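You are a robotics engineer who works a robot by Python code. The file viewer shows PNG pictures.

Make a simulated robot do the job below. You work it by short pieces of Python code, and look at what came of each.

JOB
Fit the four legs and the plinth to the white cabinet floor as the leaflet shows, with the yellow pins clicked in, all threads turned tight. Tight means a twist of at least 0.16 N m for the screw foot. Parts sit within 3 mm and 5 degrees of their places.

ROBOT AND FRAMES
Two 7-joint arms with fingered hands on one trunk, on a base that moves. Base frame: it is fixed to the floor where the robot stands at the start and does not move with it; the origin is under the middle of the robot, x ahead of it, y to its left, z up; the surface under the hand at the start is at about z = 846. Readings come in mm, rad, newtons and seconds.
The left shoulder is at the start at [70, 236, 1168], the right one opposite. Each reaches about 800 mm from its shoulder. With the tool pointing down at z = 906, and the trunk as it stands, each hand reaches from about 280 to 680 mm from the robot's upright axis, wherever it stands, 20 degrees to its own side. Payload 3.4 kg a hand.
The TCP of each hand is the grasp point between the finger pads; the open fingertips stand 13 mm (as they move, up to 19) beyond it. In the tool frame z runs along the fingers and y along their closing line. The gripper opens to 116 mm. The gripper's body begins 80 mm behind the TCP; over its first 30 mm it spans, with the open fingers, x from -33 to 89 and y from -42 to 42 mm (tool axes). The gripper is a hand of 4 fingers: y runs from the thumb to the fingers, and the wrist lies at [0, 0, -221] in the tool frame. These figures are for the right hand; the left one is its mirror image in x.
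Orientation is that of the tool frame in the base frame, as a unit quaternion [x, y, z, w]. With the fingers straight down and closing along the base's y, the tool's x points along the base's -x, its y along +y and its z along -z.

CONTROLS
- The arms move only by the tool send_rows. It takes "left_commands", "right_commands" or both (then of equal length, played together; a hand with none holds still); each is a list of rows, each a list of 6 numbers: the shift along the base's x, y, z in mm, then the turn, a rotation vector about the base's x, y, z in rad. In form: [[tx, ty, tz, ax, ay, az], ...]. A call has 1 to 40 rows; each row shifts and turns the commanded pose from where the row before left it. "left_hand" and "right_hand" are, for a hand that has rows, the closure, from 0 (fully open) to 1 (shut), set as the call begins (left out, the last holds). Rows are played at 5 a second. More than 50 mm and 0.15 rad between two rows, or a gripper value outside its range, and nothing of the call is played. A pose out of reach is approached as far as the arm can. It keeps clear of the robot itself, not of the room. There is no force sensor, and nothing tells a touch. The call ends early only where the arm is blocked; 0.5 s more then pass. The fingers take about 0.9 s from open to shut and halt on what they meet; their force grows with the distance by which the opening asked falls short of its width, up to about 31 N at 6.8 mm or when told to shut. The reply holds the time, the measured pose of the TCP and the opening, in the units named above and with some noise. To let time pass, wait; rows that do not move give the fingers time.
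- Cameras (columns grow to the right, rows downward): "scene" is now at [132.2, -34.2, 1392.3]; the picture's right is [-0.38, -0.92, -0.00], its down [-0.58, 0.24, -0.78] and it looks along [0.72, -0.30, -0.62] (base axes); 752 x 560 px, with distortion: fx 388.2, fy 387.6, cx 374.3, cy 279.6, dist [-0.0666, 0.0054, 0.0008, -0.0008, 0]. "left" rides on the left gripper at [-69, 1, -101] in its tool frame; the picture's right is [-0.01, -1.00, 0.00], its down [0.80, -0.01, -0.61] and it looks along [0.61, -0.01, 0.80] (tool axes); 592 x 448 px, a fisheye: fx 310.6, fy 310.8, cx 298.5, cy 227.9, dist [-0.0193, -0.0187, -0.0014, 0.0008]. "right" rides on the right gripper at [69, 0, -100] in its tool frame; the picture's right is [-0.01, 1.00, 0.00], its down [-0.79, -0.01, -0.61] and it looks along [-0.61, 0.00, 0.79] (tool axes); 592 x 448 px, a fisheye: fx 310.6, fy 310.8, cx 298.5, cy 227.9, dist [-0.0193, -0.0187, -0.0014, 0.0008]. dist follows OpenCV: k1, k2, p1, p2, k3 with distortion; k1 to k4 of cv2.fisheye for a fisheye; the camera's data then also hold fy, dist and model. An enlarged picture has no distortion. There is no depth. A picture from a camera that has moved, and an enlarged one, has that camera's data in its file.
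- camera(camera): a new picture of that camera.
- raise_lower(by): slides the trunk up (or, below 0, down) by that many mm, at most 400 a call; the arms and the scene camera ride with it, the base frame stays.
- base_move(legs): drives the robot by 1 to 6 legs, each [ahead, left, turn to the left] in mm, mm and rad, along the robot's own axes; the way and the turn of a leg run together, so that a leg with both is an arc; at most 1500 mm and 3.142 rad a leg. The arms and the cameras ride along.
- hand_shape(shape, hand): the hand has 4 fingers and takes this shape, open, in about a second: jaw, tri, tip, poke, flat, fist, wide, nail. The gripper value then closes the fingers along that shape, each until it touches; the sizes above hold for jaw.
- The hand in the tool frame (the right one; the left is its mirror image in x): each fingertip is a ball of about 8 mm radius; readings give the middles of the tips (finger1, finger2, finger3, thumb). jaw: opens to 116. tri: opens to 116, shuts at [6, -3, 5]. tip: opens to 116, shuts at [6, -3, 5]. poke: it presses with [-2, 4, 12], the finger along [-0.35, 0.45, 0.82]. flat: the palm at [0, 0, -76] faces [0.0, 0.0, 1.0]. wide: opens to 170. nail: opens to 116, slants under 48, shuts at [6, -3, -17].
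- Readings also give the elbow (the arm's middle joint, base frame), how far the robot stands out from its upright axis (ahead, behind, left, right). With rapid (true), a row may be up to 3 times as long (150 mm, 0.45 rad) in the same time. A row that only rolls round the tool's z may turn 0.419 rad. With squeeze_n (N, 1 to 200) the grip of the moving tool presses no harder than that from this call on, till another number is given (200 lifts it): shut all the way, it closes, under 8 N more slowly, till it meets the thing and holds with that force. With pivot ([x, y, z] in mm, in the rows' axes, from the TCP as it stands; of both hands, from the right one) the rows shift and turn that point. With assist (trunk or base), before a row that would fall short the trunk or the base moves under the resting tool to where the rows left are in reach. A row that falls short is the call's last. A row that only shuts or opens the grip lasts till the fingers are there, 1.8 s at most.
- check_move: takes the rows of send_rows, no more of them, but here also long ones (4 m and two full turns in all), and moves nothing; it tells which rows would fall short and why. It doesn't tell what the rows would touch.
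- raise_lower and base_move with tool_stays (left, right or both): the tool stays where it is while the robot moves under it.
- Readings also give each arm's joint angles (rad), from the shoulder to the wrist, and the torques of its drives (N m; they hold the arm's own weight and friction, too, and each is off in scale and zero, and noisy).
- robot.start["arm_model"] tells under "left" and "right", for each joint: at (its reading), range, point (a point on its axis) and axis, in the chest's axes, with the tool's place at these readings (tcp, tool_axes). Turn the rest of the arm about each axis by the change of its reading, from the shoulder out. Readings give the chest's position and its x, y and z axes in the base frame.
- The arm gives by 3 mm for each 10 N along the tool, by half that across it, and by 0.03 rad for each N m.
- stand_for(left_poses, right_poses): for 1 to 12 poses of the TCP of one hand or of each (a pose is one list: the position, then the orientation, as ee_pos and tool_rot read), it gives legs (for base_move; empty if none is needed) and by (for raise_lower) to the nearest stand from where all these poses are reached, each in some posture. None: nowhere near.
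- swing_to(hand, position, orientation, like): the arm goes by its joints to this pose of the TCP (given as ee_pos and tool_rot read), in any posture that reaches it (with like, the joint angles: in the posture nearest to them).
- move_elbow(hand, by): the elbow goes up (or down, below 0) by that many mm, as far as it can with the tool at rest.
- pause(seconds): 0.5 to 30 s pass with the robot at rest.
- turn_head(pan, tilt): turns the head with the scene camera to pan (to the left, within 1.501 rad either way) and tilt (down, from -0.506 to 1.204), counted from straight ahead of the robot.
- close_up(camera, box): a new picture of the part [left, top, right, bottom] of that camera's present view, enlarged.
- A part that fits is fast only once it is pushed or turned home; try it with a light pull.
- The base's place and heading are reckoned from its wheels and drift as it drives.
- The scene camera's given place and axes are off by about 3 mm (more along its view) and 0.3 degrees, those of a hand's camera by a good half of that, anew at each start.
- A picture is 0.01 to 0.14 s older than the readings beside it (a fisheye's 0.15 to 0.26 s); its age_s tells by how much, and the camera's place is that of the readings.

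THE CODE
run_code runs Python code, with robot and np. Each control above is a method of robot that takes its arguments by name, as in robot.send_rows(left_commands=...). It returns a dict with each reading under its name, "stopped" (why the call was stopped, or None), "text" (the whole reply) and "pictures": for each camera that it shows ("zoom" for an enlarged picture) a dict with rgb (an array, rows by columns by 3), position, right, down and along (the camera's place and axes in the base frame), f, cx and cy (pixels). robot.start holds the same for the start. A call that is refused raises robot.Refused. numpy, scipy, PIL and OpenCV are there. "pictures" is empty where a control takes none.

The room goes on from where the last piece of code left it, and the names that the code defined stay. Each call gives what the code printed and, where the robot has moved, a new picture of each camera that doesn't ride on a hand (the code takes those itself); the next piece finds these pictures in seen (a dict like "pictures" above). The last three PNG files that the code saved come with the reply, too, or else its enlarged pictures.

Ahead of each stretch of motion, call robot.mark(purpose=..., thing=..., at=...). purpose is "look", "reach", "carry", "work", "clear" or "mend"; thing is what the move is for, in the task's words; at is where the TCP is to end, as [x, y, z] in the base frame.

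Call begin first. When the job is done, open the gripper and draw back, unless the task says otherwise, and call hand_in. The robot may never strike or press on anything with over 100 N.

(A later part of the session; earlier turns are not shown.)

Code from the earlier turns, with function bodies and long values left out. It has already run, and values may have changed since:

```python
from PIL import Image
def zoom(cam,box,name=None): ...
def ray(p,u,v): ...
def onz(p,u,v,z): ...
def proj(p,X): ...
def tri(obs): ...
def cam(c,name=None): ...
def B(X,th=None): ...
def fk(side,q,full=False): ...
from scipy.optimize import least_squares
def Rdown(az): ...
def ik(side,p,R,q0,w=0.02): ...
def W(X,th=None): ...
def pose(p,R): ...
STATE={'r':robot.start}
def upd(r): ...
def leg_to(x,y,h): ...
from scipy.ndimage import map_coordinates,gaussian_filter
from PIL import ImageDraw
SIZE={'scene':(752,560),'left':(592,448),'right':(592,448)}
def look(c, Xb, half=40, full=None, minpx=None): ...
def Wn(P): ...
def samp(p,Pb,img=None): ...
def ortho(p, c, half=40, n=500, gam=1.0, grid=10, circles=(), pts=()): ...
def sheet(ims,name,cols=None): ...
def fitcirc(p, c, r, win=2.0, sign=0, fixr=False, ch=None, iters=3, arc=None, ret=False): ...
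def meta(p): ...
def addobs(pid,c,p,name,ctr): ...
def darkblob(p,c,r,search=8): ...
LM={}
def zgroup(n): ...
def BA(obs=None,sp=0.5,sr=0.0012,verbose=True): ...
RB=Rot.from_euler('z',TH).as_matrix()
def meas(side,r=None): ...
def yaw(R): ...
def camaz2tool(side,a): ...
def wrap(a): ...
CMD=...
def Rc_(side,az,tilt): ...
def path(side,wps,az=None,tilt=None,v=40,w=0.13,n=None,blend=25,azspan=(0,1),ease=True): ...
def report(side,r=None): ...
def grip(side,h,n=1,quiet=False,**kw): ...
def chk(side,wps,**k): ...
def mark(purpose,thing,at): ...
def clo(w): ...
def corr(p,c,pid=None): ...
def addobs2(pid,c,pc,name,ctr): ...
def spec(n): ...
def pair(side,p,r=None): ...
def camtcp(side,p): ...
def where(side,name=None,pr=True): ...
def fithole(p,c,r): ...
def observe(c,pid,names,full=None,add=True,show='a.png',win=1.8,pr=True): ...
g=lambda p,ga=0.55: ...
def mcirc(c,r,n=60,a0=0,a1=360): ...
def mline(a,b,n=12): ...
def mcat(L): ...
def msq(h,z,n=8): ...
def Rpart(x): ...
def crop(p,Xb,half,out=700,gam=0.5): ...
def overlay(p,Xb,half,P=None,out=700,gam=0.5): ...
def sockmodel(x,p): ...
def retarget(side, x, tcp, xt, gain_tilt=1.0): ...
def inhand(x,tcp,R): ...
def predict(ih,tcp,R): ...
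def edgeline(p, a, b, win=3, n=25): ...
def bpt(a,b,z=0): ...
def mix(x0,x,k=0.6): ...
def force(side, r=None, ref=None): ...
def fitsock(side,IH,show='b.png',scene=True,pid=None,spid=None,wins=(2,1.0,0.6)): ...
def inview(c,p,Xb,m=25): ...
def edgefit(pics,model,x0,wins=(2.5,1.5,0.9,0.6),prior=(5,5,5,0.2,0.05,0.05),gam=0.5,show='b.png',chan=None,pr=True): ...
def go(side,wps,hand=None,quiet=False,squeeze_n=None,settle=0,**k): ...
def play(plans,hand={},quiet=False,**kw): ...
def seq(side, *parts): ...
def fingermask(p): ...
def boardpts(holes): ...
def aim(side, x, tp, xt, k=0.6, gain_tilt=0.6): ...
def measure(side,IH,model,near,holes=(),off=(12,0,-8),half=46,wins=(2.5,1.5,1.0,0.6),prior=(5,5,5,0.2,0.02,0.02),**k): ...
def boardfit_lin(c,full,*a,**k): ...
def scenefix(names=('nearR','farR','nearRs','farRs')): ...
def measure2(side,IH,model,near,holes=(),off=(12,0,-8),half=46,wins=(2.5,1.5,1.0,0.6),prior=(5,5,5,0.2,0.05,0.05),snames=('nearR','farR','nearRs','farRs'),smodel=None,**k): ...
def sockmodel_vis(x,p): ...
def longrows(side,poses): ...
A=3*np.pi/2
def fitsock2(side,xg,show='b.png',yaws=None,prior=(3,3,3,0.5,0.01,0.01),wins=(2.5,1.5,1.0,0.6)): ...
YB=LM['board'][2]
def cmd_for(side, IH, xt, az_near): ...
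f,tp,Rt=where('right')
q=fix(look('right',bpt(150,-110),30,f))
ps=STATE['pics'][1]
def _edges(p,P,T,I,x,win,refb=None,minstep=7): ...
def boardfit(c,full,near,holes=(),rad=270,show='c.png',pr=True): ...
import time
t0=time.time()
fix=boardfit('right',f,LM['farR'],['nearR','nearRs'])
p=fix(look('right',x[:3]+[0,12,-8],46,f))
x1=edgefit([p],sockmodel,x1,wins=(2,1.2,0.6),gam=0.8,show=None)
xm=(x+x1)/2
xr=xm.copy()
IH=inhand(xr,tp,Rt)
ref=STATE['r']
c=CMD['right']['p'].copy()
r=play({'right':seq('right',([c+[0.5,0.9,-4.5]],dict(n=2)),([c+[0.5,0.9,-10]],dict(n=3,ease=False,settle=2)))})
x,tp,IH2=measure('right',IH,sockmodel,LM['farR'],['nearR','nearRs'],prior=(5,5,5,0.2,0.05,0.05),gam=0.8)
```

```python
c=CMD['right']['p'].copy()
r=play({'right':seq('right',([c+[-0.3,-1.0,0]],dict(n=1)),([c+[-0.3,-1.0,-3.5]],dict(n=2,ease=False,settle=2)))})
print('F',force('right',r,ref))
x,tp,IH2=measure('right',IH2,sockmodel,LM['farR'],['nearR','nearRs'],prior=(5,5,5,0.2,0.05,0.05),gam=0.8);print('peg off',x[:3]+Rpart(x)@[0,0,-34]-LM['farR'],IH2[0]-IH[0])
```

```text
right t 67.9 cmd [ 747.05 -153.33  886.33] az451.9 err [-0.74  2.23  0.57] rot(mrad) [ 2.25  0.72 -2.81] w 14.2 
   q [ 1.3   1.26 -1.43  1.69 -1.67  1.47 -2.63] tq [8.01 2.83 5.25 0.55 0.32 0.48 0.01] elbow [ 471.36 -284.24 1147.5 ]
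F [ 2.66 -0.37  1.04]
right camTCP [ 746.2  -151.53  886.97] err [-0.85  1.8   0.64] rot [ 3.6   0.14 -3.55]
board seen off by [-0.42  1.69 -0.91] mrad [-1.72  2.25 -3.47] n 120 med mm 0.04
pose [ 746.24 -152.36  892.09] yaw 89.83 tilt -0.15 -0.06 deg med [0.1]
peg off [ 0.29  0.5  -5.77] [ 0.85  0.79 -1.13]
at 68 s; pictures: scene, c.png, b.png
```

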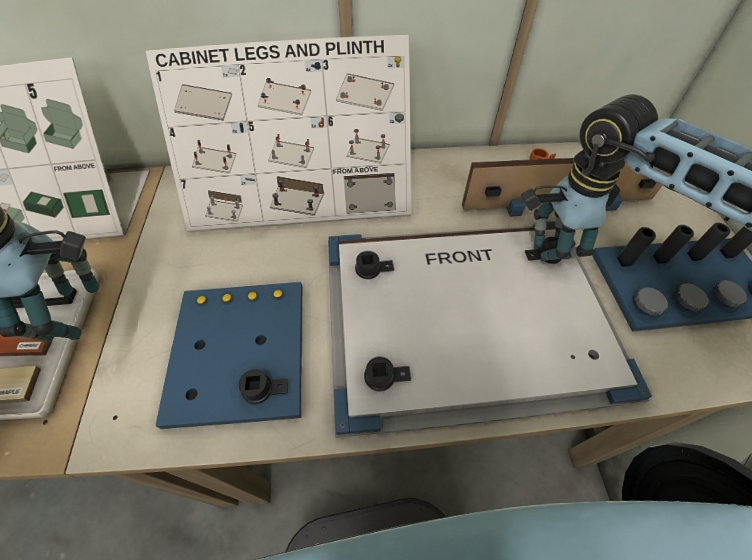

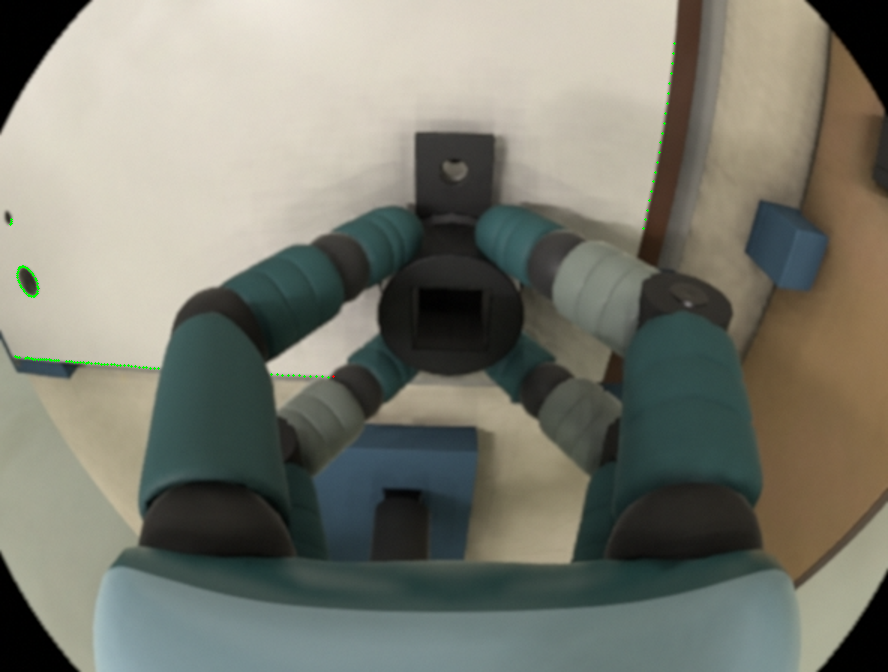

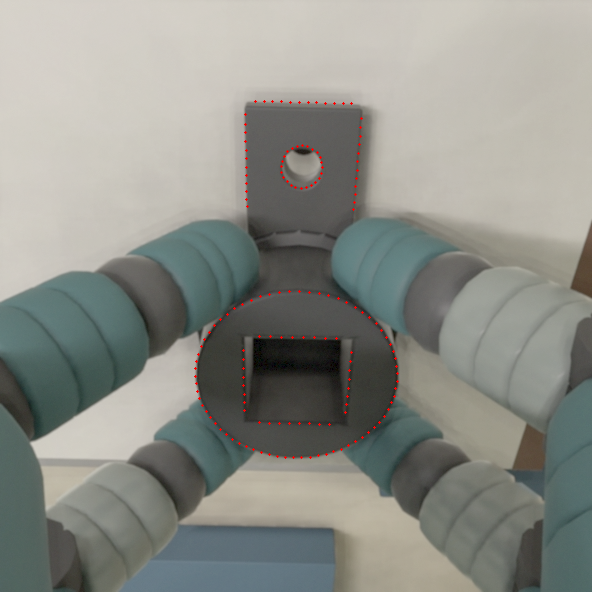

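```python
c=CMD['right']['p'].copy()
r=go('right',[c+[0.2,0,-4.6]],n=2,settle=1)
print('F',force('right',r,ref))
mark('clear','leg socket',np.r_[LM['farR'][:2],930])
r=grip('right',clo(42),n=2)
f,tp,Rt=where('right');fix=boardfit('right',f,LM['farR'],['nearR'],show=None)
p=fix(look('right',LM['farR']+[0,12,16],46,f));x=edgefit([p],sockmodel,[*LM['farR'][:2],888.5,np.pi/2,0,0],wins=(2,1.2,0.6),gam=1.0,prior=(2,2,2,0.2,0.01,0.01))
```

```text
right t 68.7 cmd [ 747.25 -153.33  881.73] az451.9 err [-0.49  1.45  1.97] rot(mrad) [ 2.25  0.72 -2.81] w 14.2 
   q [ 1.29  1.25 -1.43  1.69 -1.67  1.46 -2.63] tq [7.12 3.1  4.62 0.73 0.39 0.62 0.02] elbow [ 470.22 -282.85 1140.8 ]
F [ 3.42 -0.31  2.44]
right t 70.2 cmd [ 747.25 -153.33  881.73] az451.9 err [-1.16  0.83  1.57] rot(mrad) [ 3.12  2.52 -2.82] w 43.2 
   q [ 1.29  1.25 -1.43  1.69 -1.68  1.46 -2.63] tq [ 8.63  2.14  5.95 -0.01 -0.05 -0.09  0.01] elbow [ 470.64 -282.41 1142.8 ]
right camTCP [ 746.08 -150.35  883.53] err [-1.17  2.98  1.8 ] rot [ 2.48  1.33 -2.84]
board seen off by [ 0.47  3.36 -0.2 ] mrad [-1.17  1.2  -3.83] n 100 med mm 0.04
pose [ 746.31 -152.86  888.54] yaw 87.81 tilt 0.23 -0.08 deg med [0.1]
at 70 s; pictures: scene, b.png
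```

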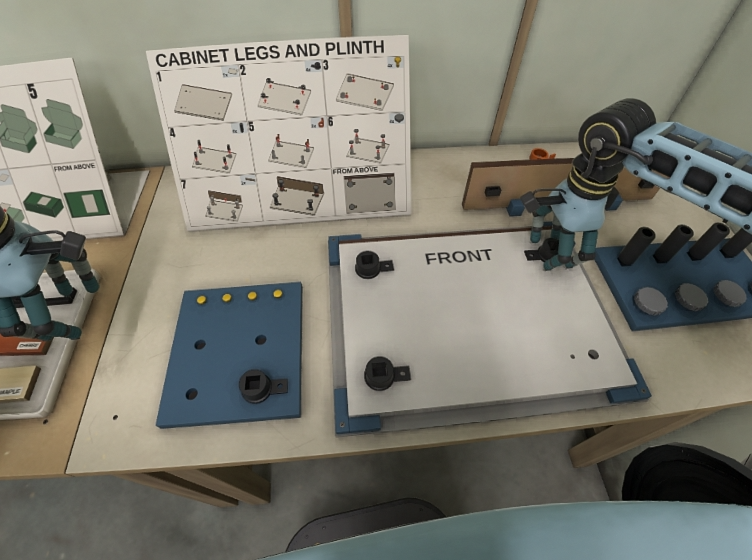

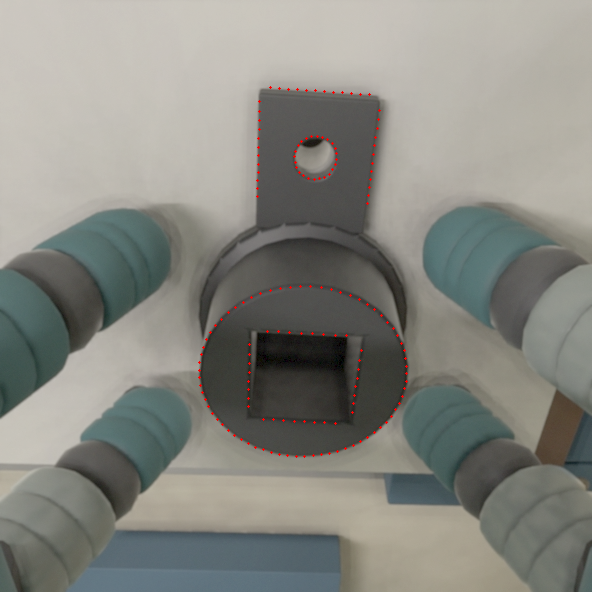

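```python
c=CMD['right']['p'].copy();tg=np.r_[LM['s4'][:2]+[2.5,-1.5],905]
mark('reach','leg socket',np.r_[LM['s4'][:2],877])
r=play({'right':seq('right',([c+[0,0,58],tg+[0,0,35],tg],dict(az=A+YB,tilt=[0,0,0],blend=30,w=0.148,azspan=(0.04,0.96),settle=3)))})
x,tp,Rt=fitsock2('right',[*(LM['s4']+[1.5,0,0]),-np.pi/2,0,0],prior=(3,3,3,0.5,0.003,0.003),wins=(3.5,2.5,1.5,1,0.6));print('offset',x[:3]-tp)
```

```text
right t 77.0 cmd [565.76 324.58 905.  ] az269.7 err [-0.61  1.46  0.2 ] rot(mrad) [-0.87  2.69 -0.84] w 43.1 
   q [ 1.37 -0.03 -1.53  1.66 -1.76  1.63  1.78] tq [10.09 -0.64  6.04  0.96 -0.11 -0.04 -0.04] elbow [ 598.55   21.44 1115.5 ]
right camTCP [565.55 326.27 904.57] err [-0.21  1.69 -0.43] rot [ 0.48  1.37 -0.46]
pose [565.9  324.04 879.57] yaw -90.15 tilt 0.11 -0.01 deg med [0.08]
offset [  0.35  -2.23 -25.  ]
at 77 s; pictures: scene, b.png
```

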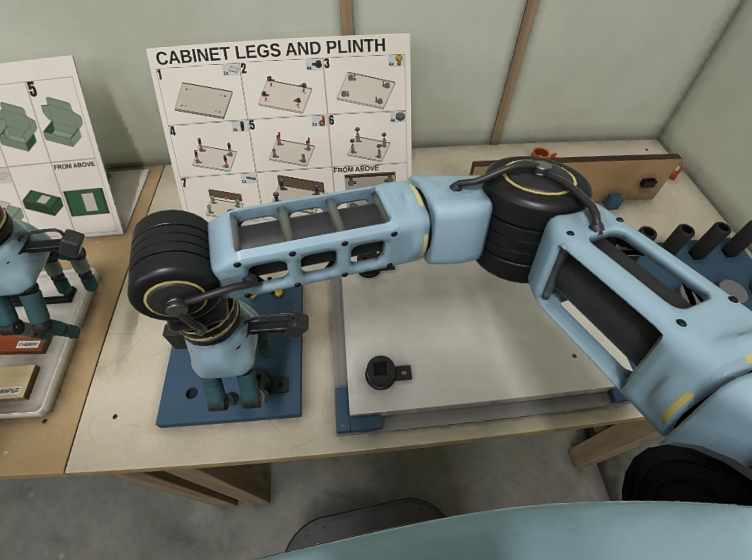

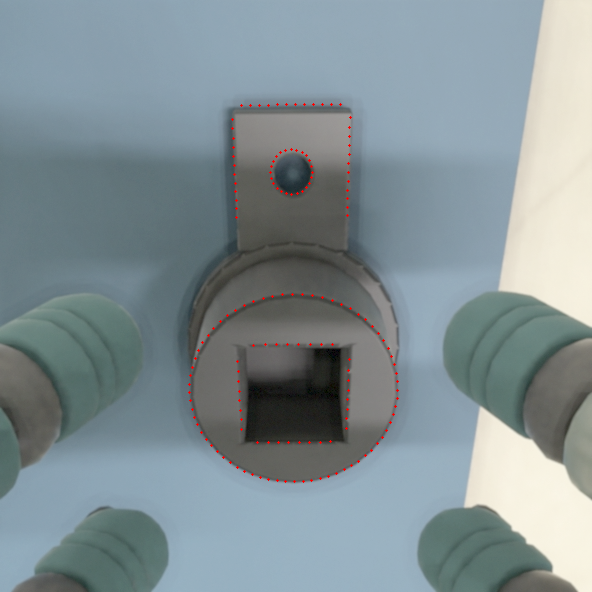

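```python
c=CMD['right']['p'].copy()
r=go('right',[c+[1.0,-1.8,-12],c+[1.0,-1.8,-29.0]],v=13,settle=1,quiet=True)
r=grip('right',1.0,squeeze_n=6);print(r['right_fingertips'])
x,tp,Rt=fitsock2('right',x,show='a.png',yaws=np.arange(-10,11,1.));print('offset',x[:3]-tp)
IH=inhand(x,tp,Rt)
```

```text
right t 80.0 cmd [566.76 322.78 876.  ] az269.7 err [-0.45  2.01  0.5 ] rot(mrad) [ 0.04  4.47 -0.84] w 14.7 
   q [ 1.33 -0.02 -1.58  1.64 -1.81  1.58  1.77] tq [10.36 -1.25  6.04  0.84 -0.28 -0.01  0.04] elbow [ 595.02   19.48 1099.4 ]
[[18.5, 16.1, 5.2], [-19.8, 18.7, 4.9], [-19.6, -16.0, 5.7], [18.8, -13.6, 3.0]]
right camTCP [565.79 324.9  875.32] err [-0.97  2.12 -0.68] rot [-1.    2.35  0.81]
pose [564.77 324.37 878.14] yaw -93.59 tilt -0.82 -0.03 deg med [0.1]
offset [-1.03 -0.54  2.82]
at 80 s; pictures: scene, a.png
```

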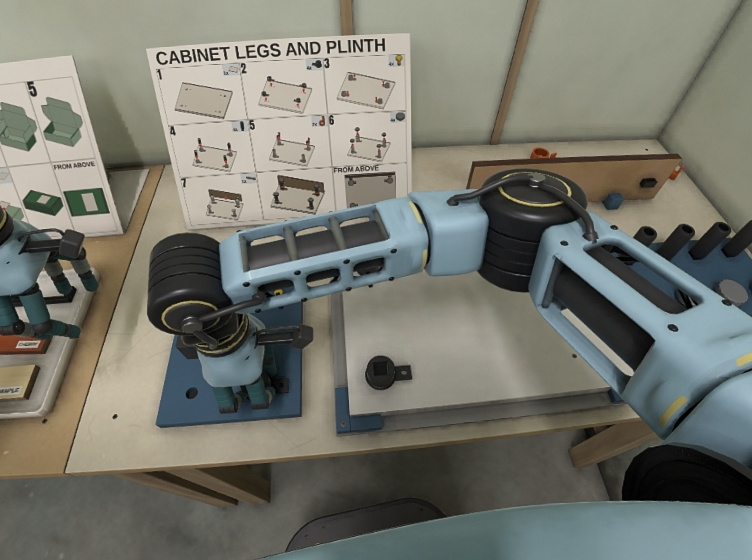

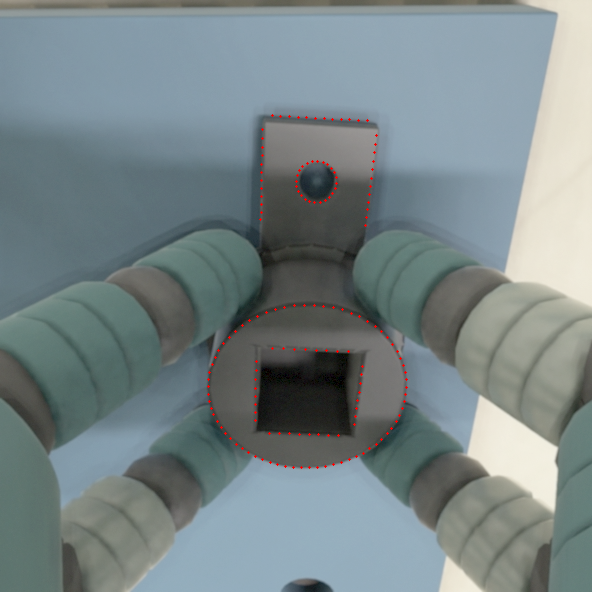

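```python
c=CMD['right']['p'].copy()
p,az,tl=cmd_for('right',IH,[*LM['nearR'][:2],903.5,np.pi/2+YB,0,0],A+np.pi);print(p,np.degrees(az),tl)
mark('carry','leg socket',np.r_[LM['nearR'][:2],884])
r=play({'right':seq('right',([c+[0,0,16]],dict(n=2,ease=False)),([c+[0,0,62],p+[0,0,36],p],dict(az=az,tilt=[0,0,0],blend=30,w=0.148,azspan=(0.03,0.97),settle=3)))})
print(r['right_fingertips'])
def scenefix(holes=('nearR','farR','nearRs','farRs'),near=None):
    Sf=cam('scene');fx=boardfit('scene',Sf,bpt(0,0) if near is None else near,(),rad=400,show=None);return Sf,fx
x,tp,IH=measure2('right',IH,sockmodel_vis,LM['nearR'],gam=0.8,prior=(5,5,5,0.2,0.02,0.02));print('peg off',x[:3]+Rpart(x)@[0,0,-34]-LM['nearR'])
```

```text
[ 559.99 -152.77  900.69] 453.1323733451828 [-0.01 -0.    0.  ]
right t 84.3 cmd [ 559.99 -152.77  900.69] az453.1 err [  1.93 171.93  37.91] rot(mrad) [   -7.66     3.63 -1167.72] w 16.0 
   q [ 1.4   1.21 -1.43  2.51 -1.62  1.61 -0.63] tq [ 7.05  0.87  4.38 -0.13 -0.13  0.03  0.03] elbow [ 482.67 -273.61 1149.  ]
NOTE ['right hand out of reach, approached as far as the arm can: row 19 (row 19: joint 4 at its end (1 is at the shoulder); short by 23.0 mm and 0.14 rad)']
[[18.8, 14.3, 3.4], [-19.5, 17.0, 4.4], [-19.1, -16.3, 4.3], [18.8, -13.1, 3.6]]
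right camTCP [563.54  20.28 937.25] err [  3.55 173.05  36.56] rot [   -6.14     4.2  -1168.5 ]
board seen off by [ 2.12  0.7  -0.58] mrad [-6.26 -3.02  1.31] n 56 med mm 0.02
pose [560.49  19.66 941.41] yaw 23.67 tilt 0.50 -0.76 deg med [0.1]
board seen off by [ 0.31 -0.08 -0.34] mrad [ 0.03 -0.67  1.52] n 431 med mm 0.01
pose [560.24  19.62 941.16] yaw 23.61 tilt 0.39 -0.88 deg med [0.08, 0.32]
peg off [ -0.22 171.99  43.31]
at 84 s; pictures: scene, c.png, b.png
```

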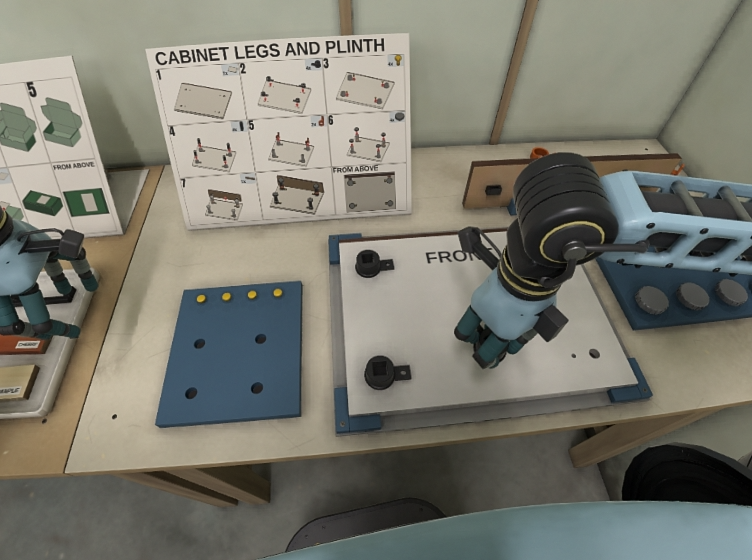

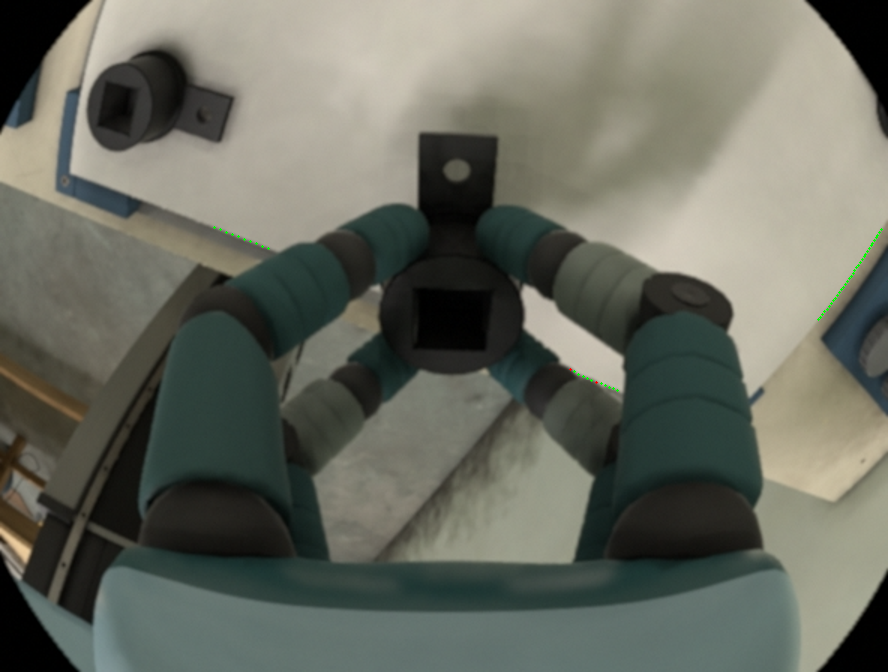

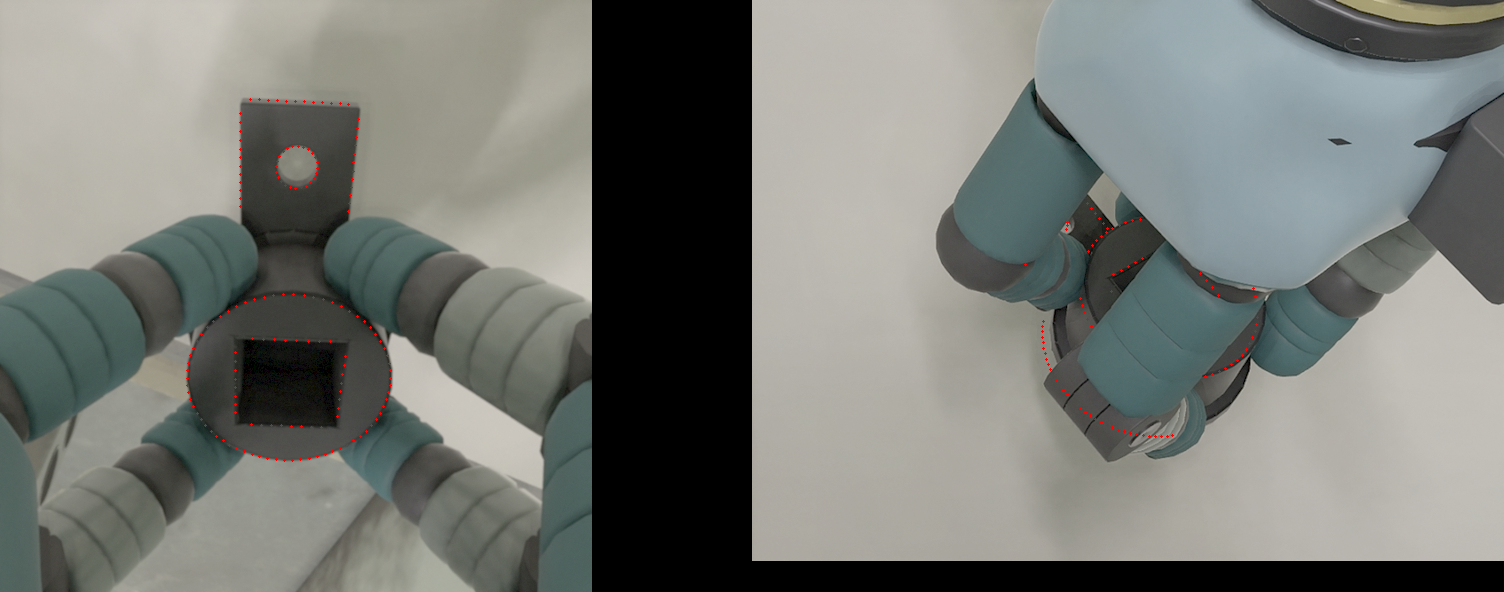

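```python
r=robot.check_move(right_commands=[[0.]*6]);print(r['text'])
tips=np.array([B(t) for t in r['right fingertips at the last pose, as now bent (base frame)']]);print(tips,tips.mean(0))
pm,Rm=meas('right');print(pm,np.degrees(yaw(Rm)),(np.array(STATE['r']['right_fingertips'])@Rm.T+pm))
```

```text
every row is in reach
right fingertips at the last pose, as now bent (base frame): [[483.0, -332.0, 932.0], [445.0, -328.0, 933.0], [451.0, -296.0, 933.0], [487.0, -306.0, 932.0]]
[[585.84  17.46 932.  ]
 [552.82  -1.76 933.  ]
 [538.75  27.61 933.  ]
 [573.71  40.8  932.  ]] [562.78  21.03 932.5 ]
[561.92  19.16 938.6 ] 26.226611312226694 [[585.08  14.62 935.06]
 [551.91  -4.73 934.37]
 [537.55  25.32 934.44]
 [572.97  39.2  934.84]]
at 84 s; pictures: scene
```

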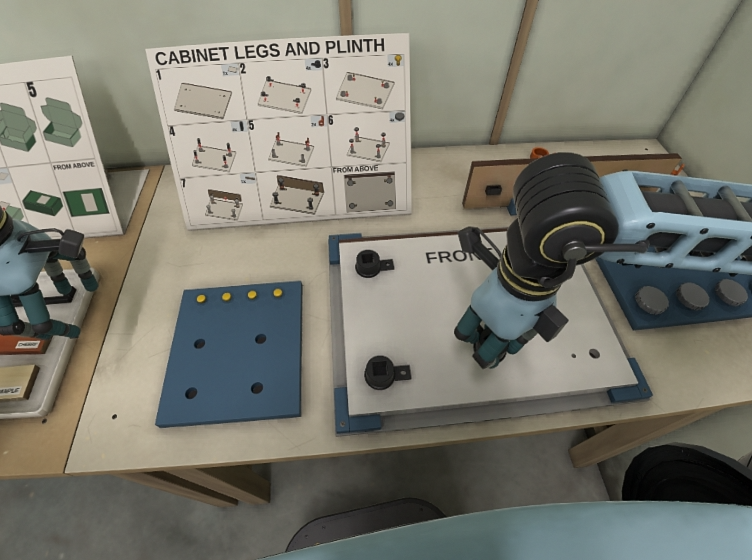

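```python
CMD['right']=dict(p=np.array([563.0,20.6,937.3]),az=np.radians(386.2),tilt=np.zeros(3))
def safe(plans,hand={},**kw):
    n=max(len(p[0]) for p in plans.values());a={s+'_commands':p[0]+[[0.]*6]*(n-len(p[0])) for s,p in plans.items()}
    t=robot.check_move(**a)['text']
    if not t.startswith('every row is in reach'): raise RuntimeError(t)
    return play(plans,hand,**kw)
p,az,tl=cmd_for('right',IH,[*LM['nearR'][:2],903.5,np.pi/2+YB,0,0],A+np.pi)
r=safe({'right':seq('right',([[590,-20,936],[586,-100,930],p+[0,0,18],p],dict(az=az,tilt=[0,0,0],blend=30,w=0.148,v=30,azspan=(0.0,0.93),settle=3)))})
x,tp,IH=measure2('right',IH,sockmodel_vis,LM['nearR'],gam=0.8,prior=(5,5,5,0.2,0.02,0.02));print('peg off',x[:3]+Rpart(x)@[0,0,-34]-LM['nearR'])
```

```text
right t 88.0 cmd [ 561.5  -151.13  900.15] az452.3 err [ 0.48  1.78 -1.55] rot(mrad) [-2.67 -0.93  1.75] w 15.4 
   q [ 1.32  1.88 -1.54  2.44 -1.69  1.38 -2.49] tq [ 1.8   1.89  4.6   0.28 -0.11 -0.04  0.04] elbow [ 312.96 -314.7  1180.5 ]
right camTCP [ 562.63 -148.43  899.13] err [ 1.13  2.7  -1.02] rot [-1.39 -1.59  1.09]
board seen off by [ 1.84 -0.01 -0.74] mrad [0.04 0.14 0.76] n 31 med mm 0.00
pose [ 560.71 -147.65  903.25] yaw 89.99 tilt 0.45 -0.30 deg med [0.11]
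board seen off by [ 0.28 -0.11 -0.28] mrad [-0.13 -0.93  2.  ] n 461 med mm 0.01
pose [ 560.67 -147.55  903.5 ] yaw 90.51 tilt -0.05 -0.91 deg med [0.13, 0.21]
peg off [0.23 4.56 5.65]
at 88 s; pictures: scene, c.png, b.png
```

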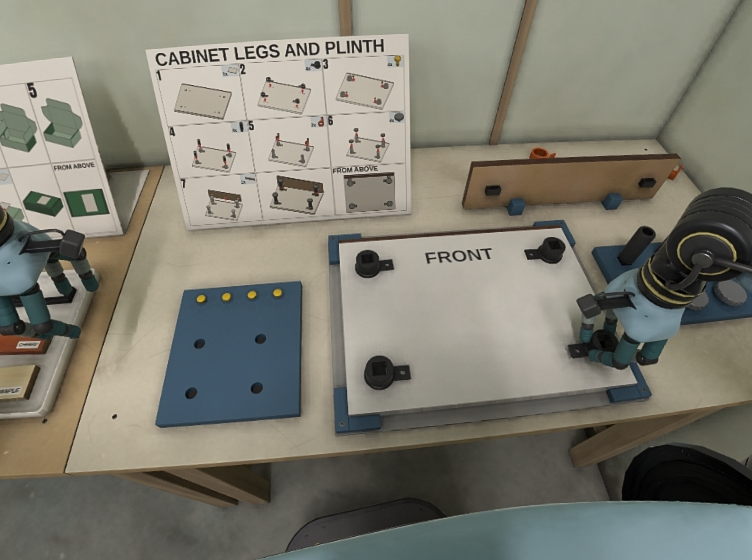

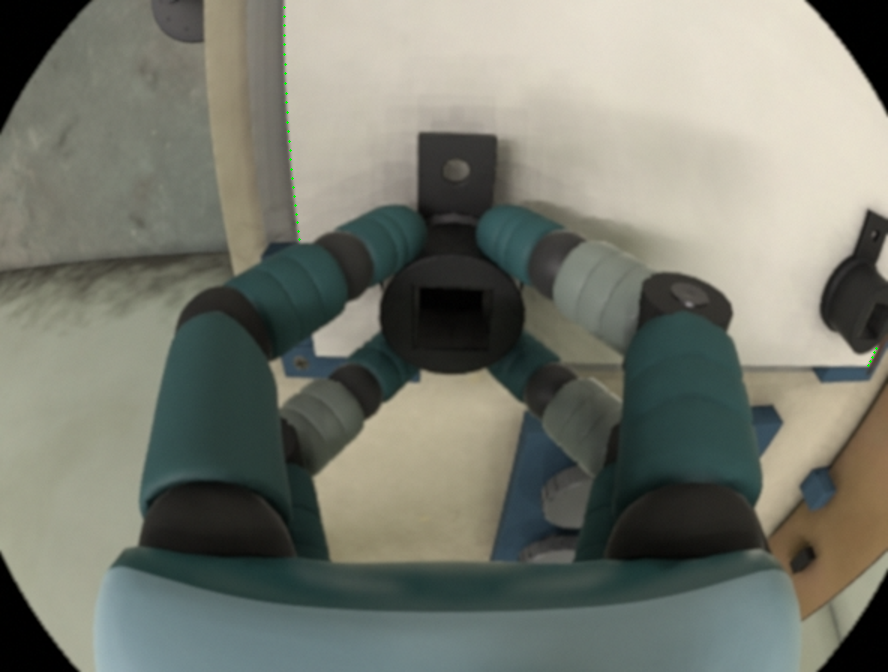

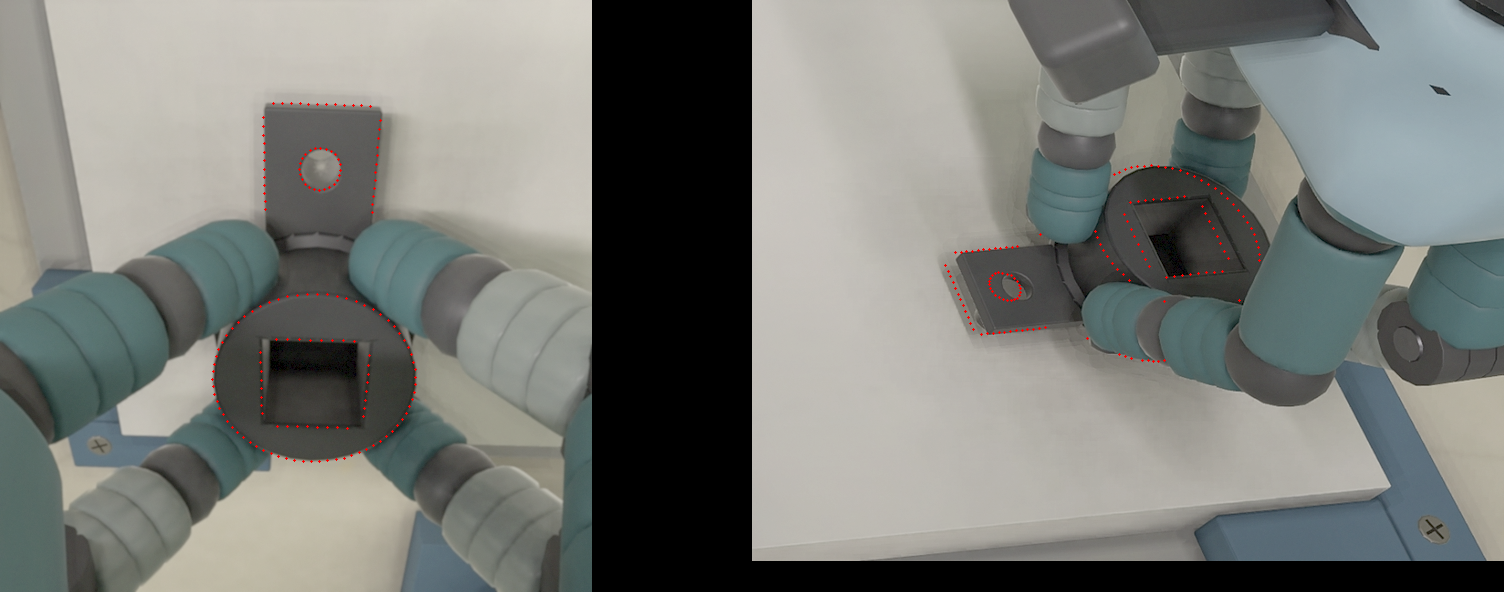

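```python
import inspect,re
def boardfit(c,full,near,holes=(),rad=270,show='c.png',pr=True,y0=None,wins=(6.0,3.0)):
    p=corr(full,c);P,T,I=boardpts(holes);u,v,t,z=LM['board'];xb=np.array([u,v,z,t,0,0.])
    Pw=P@Rpart(xb).T+xb[:3];uv=proj(p,Wn(Pw));dd=Wn(Pw)-p['position']
    k=(np.linalg.norm((Pw-near)[:,:2],axis=1)<rad)&((dd@p['along'])/np.linalg.norm(dd,axis=1)>0.53);P,T,I=P[k],T[k],I[k]
    cen=Rpart(xb).T@(np.array(near,float)-xb[:3]);cen[2]=0;o=B(p['position'])
    def pose(y):
        xx=np.r_[0,0,0,t+y[3],y[4],y[5]];xx[:3]=xb[:3]+Rpart(xb)@cen+y[:3]-Rpart(xx)@cen;return xx
    yi=np.zeros(6)
    if y0 is not None: yi[:len(y0)]=y0
    def solve(y,P,T,E,fs):
        d=E-o;L=np.linalg.norm(d,axis=1);n=np.cross(d,T@Rpart(pose(y)).T);n/=np.linalg.norm(n,axis=1,keepdims=True)
        e_=lambda y:(((P@Rpart(pose(y)).T+pose(y)[:3])-E)*n).sum(1)*150/L
        def f(y): e=e_(y);return np.r_[np.sign(e)*fs*np.sqrt(np.log1p((e/fs)**2)),(y-yi)/np.array([4,4,1.5,.005,.004,.004])*0.25]
        y=least_squares(f,y+1e-4,x_scale=[1,1,1,.01,.01,.01]).x;return y,e_(y)
    y=yi.copy()
    for win in wins:
        E,ok,ref=_edges(p,P,T,I,pose(y),win,minstep=3.5);y,e=solve(y,P[ok],T[ok],E[ok],win*0.25)
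    P,T,I=P[ok],T[ok],I[ok];uv=proj(p,Wn(P@Rpart(pose(y)).T+pose(y)[:3]));cell=np.floor(uv/90).astype(int);tiles=[];w,h=SIZE[c]
    for cl in {tuple(a) for a in cell}:
        m=(cell==cl).all(1)
        if m.sum()<3: continue
        ce=(uv[m].min(0)+uv[m].max(0))/2;hf=max(35,np.ptp(uv[m],axis=0).max()/2+12)
        try: tiles.append((corr(zoom(c,[max(0,ce[0]-hf),max(0,ce[1]-hf),min(w,ce[0]+hf),min(h,ce[1]+hf)]),c),m))
        except robot.Refused: pass
    for win in(2.2,1.2):
        A_=[(P[m][ok],T[m][ok],E[ok]) for q,m in tiles for E,ok,_ in [_edges(q,P[m],T[m],I[m],pose(y),win,ref*0.7,8)]]
        P2,T2,E2=[np.concatenate([a[i] for a in A_]) for i in range(3)];y,e=solve(y,P2,T2,E2,win*0.13)
    x=pose(y);good=np.abs(e)<0.25;nu=(good&(np.abs(T2[:,1])>0.7)).sum();nv=(good&(np.abs(T2[:,0])>0.7)).sum()
    if show:
        im=Image.fromarray(p['rgb'].astype(np.uint8)).resize((int(w*1.5),int(h*1.5)),Image.BICUBIC);d=ImageDraw.Draw(im)
        for a,ee in zip(proj(p,Wn(E2))*1.5+0.25,e): d.ellipse([a[0]-1,a[1]-1,a[0]+1,a[1]+1],fill=(0,255,0) if abs(ee)<0.25 else (255,0,0))
        im.save(show)
    if pr: print(c,'board seen off by',y[:3],'mrad',y[3:]*1000,'n(u,v)',nu,nv,'of',len(e),'med mm %.2f'%np.median(np.abs(e)),'WEAK' if min(nu,nv)<6 else '')
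    dR=RB@Rpart(xb)@Rpart(x).T@RB.T;a,b_=W(x[:3]),W(xb[:3])
    def fix(q):
        q=corr(q,c);q['position']=b_+dR@(q['position']-a)
        for kx in('right','down','along'): q[kx]=dR@q[kx]
        return q
    fix.y=y;return fix
x,tp,IH=measure2('right',IH,sockmodel_vis,LM['nearR'],gam=0.8,prior=(5,5,5,0.2,0.02,0.02));print('peg off',x[:3]+Rpart(x)@[0,0,-34]-LM['nearR'])
```

```text
right camTCP [ 562.6  -148.47  899.1 ] err [ 1.1   2.66 -1.05] rot [-1.47 -1.55  1.13]
right board seen off by [ 1.82  4.1  -0.78] mrad [-0.06  0.16  0.37] n(u,v) 29 52 of 81 med mm 0.01 
pose [ 560.71 -151.71  903.34] yaw 90.14 tilt 0.14 -0.59 deg med [0.12]
scene board seen off by [ 0.26 -0.12 -0.26] mrad [-0.15 -0.77  2.03] n(u,v) 260 202 of 462 med mm 0.01 
pose [ 560.76 -151.22  903.12] yaw 89.94 tilt -1.55 -0.61 deg med [0.15, 0.25]
peg off [0.14 0.   5.28]
at 88 s; pictures: c.png, b.png
```

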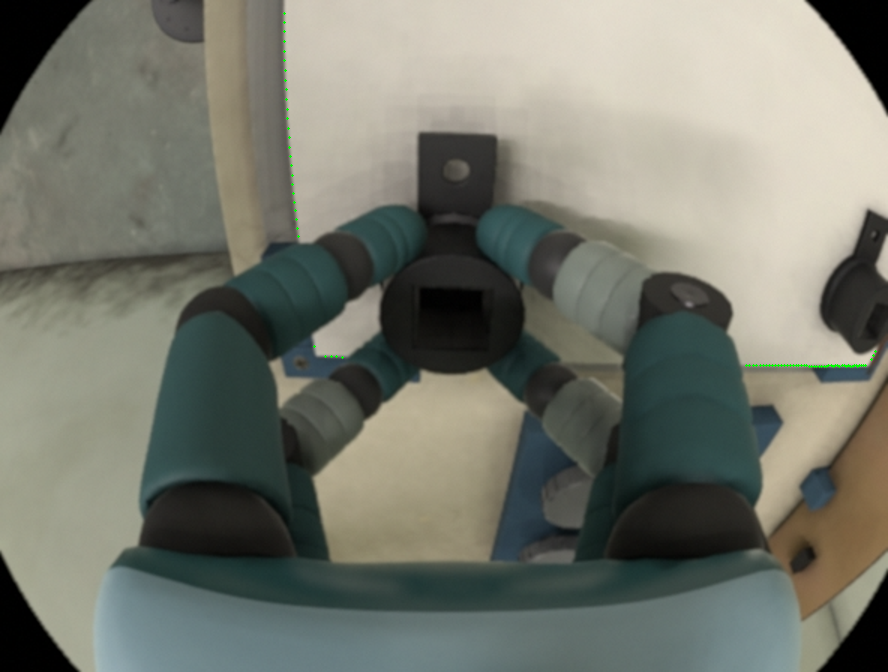

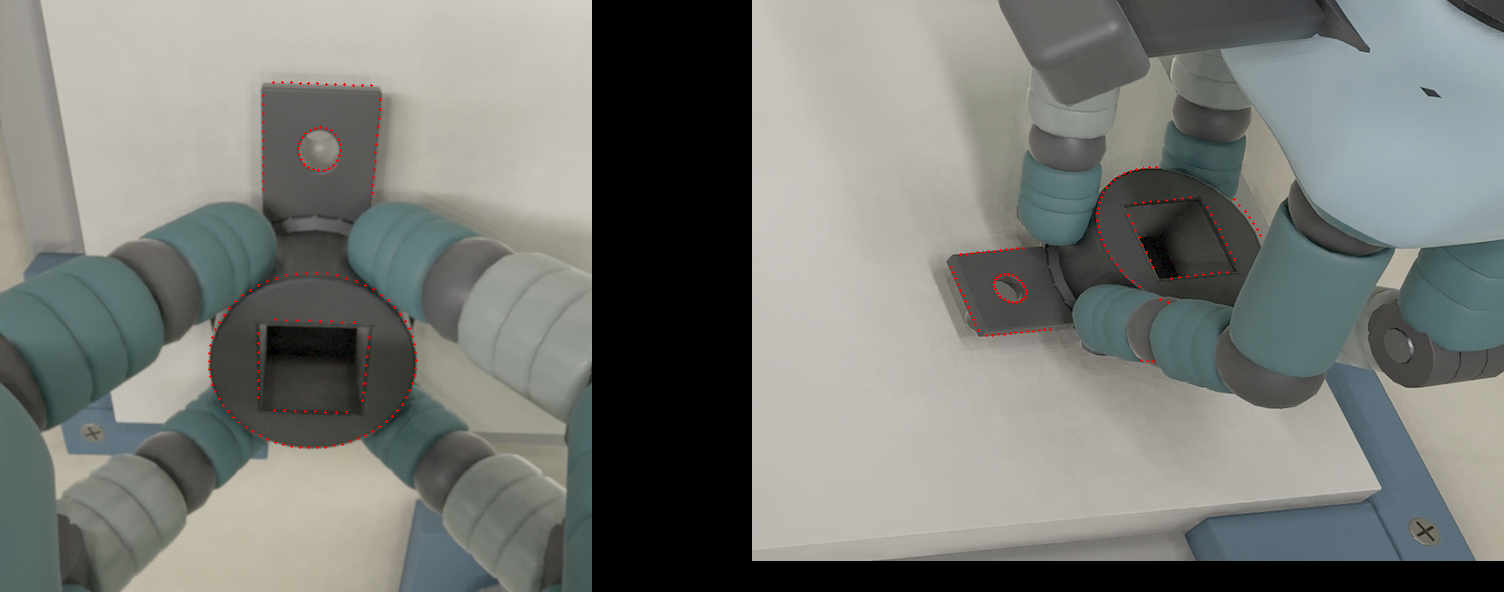

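```python
upd(robot.pause(seconds=0.5));report('right')
x,tp,IH=measure2('right',IH,sockmodel_vis,LM['nearR'],gam=0.8,prior=(5,5,5,0.2,0.02,0.02));print('peg off',x[:3]+Rpart(x)@[0,0,-34]-LM['nearR'])
ps=STATE['pics'][1];xs=edgefit([ps],sockmodel_vis,STATE['x1']+[0,1,0,0,0,0],wins=(2,1.2,0.6),gam=0.8,prior=(3,3,0.02,0.05,0.01,0.01),show=None);print(LM['nearR'])
```

```text
right t 88.5 cmd [ 561.5  -151.13  900.15] az452.3 err [ 0.42  1.86 -1.55] rot(mrad) [-2.67 -0.93  1.75] w 15.4 
   q [ 1.32  1.88 -1.54  2.44 -1.69  1.37 -2.49] tq [ 2.39  2.75  4.62  0.04 -0.06  0.    0.  ] elbow [ 312.96 -314.7  1180.5 ]
right camTCP [ 562.5  -148.41  899.07] err [ 1.    2.72 -1.08] rot [-1.34 -1.42  1.06]
right board seen off by [ 1.68  3.1  -0.33] mrad [-0.1  -0.12  0.26] n(u,v) 31 52 of 83 med mm 0.01 
pose [ 560.76 -150.56  902.93] yaw 90.11 tilt -0.01 -0.58 deg med [0.13]
scene board seen off by [ 0.24 -0.07 -0.25] mrad [-0.09 -0.75  1.96] n(u,v) 260 202 of 462 med mm 0.01 
pose [ 560.74 -150.61  902.83] yaw 90.28 tilt 0.15 -0.71 deg med [0.12, 0.11]
peg off [0.18 1.62 4.98]
pose [ 560.65 -150.52  902.93] yaw 90.25 tilt 0.12 -0.62 deg med [0.12]
[ 560.98 -152.14  863.85]
at 88 s; pictures: scene, c.png, b.png
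```

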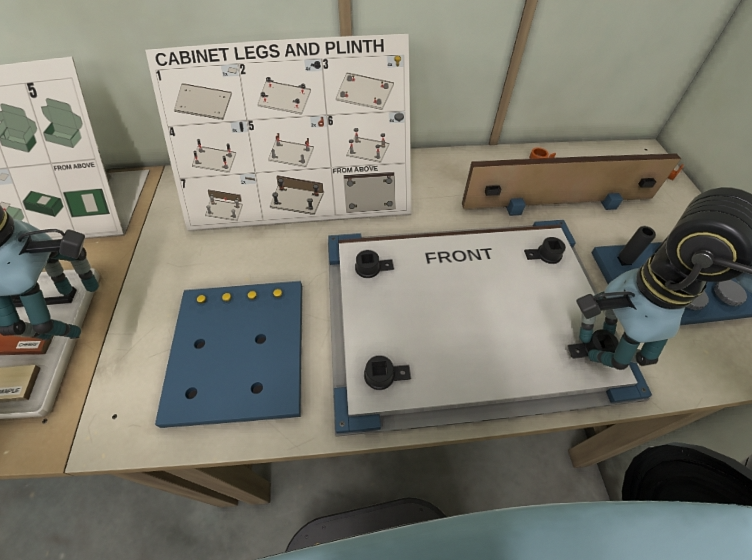

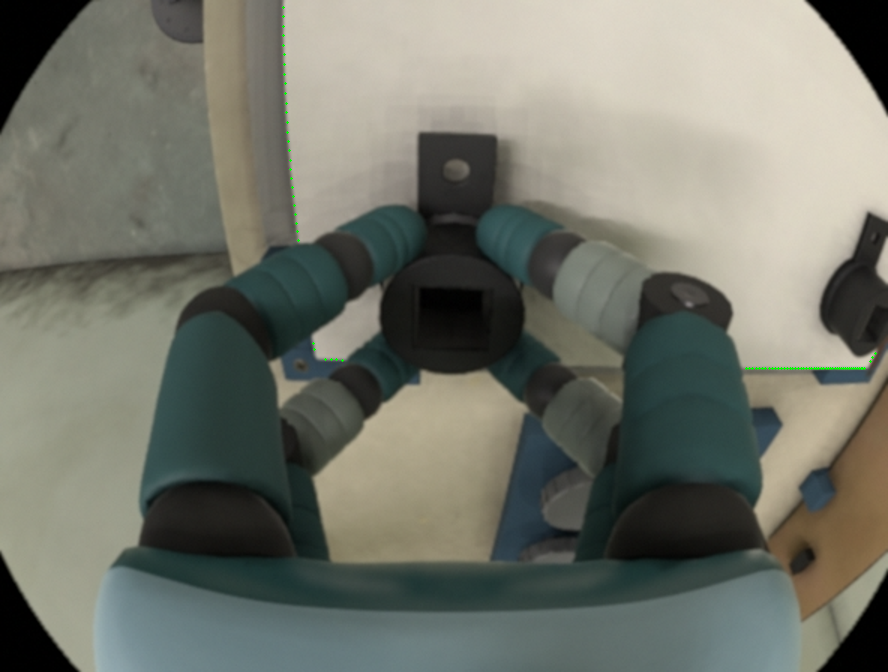

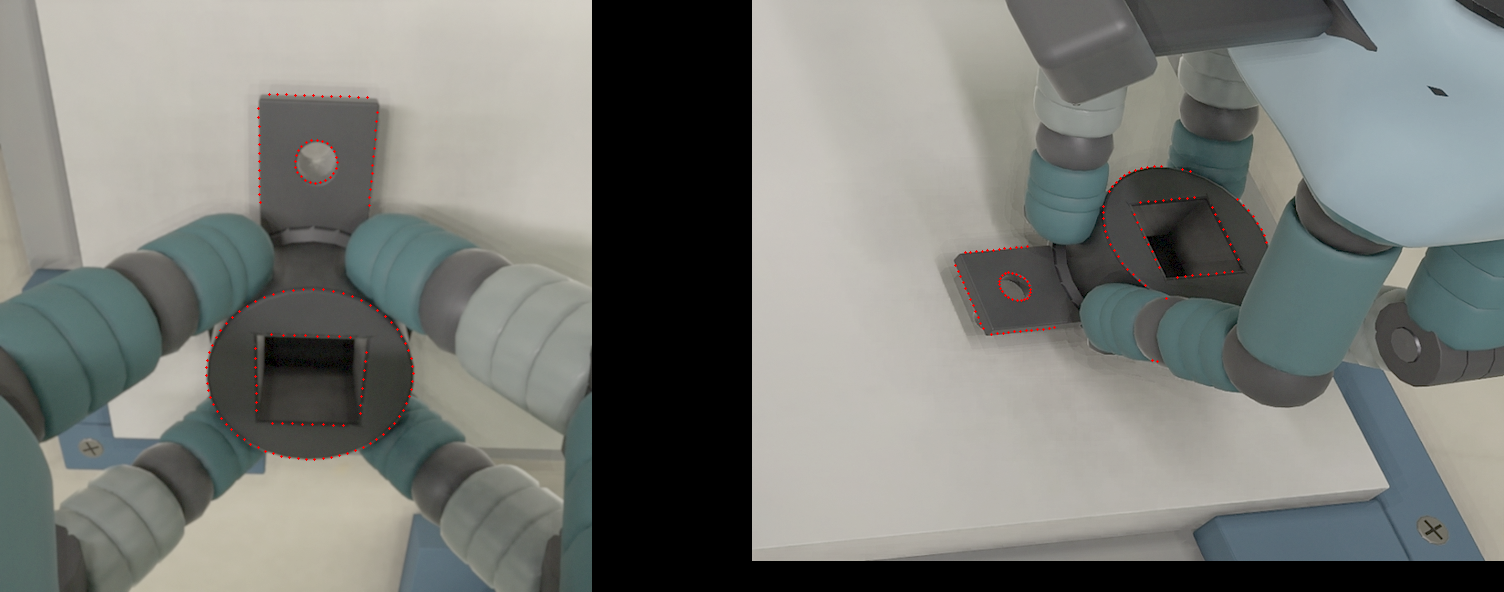

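```python
def rest(): upd(robot.pause(seconds=0.5))
ref=STATE['r'];c=CMD['right']['p'].copy()
r=play({'right':seq('right',([c+[-0.1,-1.6,-3]],dict(n=2,az=CMD['right']['az']-0.005)),([c+[-0.1,-1.6,-8.5]],dict(n=3,ease=False)))})
rest();print('F',force('right',None,ref))
x,tp,IH2=measure('right',IH,sockmodel,LM['nearR'],prior=(5,5,5,0.2,0.05,0.05),gam=0.8);print('peg off',x[:3]+Rpart(x)@[0,0,-34]-LM['nearR'],IH2[0]-IH[0])
```

```text
right t 90.0 cmd [ 561.4  -152.73  891.65] az452.0 err [-0.2   1.57 -0.25] rot(mrad) [-2.67 -0.93  6.75] w 15.5 
   q [ 1.3   1.88 -1.56  2.44 -1.71  1.35 -2.5 ] tq [ 1.72  3.56  4.54 -0.11 -0.4   0.31 -0.01] elbow [ 311.54 -316.48 1181.8 ]
F [0.5  2.26 0.25]
right camTCP [ 561.32 -150.41  891.1 ] err [-0.08  2.32 -0.55] rot [-0.24 -3.85  4.63]
right board seen off by [ 1.18  3.4  -0.82] mrad [-2.    0.64 -1.65] n(u,v) 28 52 of 81 med mm 0.01 
pose [ 560.09 -152.91  895.44] yaw 90.32 tilt 1.10 -0.64 deg med [0.12]
peg off [-0.51 -0.12 -2.41] [-0.    0.04 -0.08]
at 90 s; pictures: scene, c.png, b.png
```

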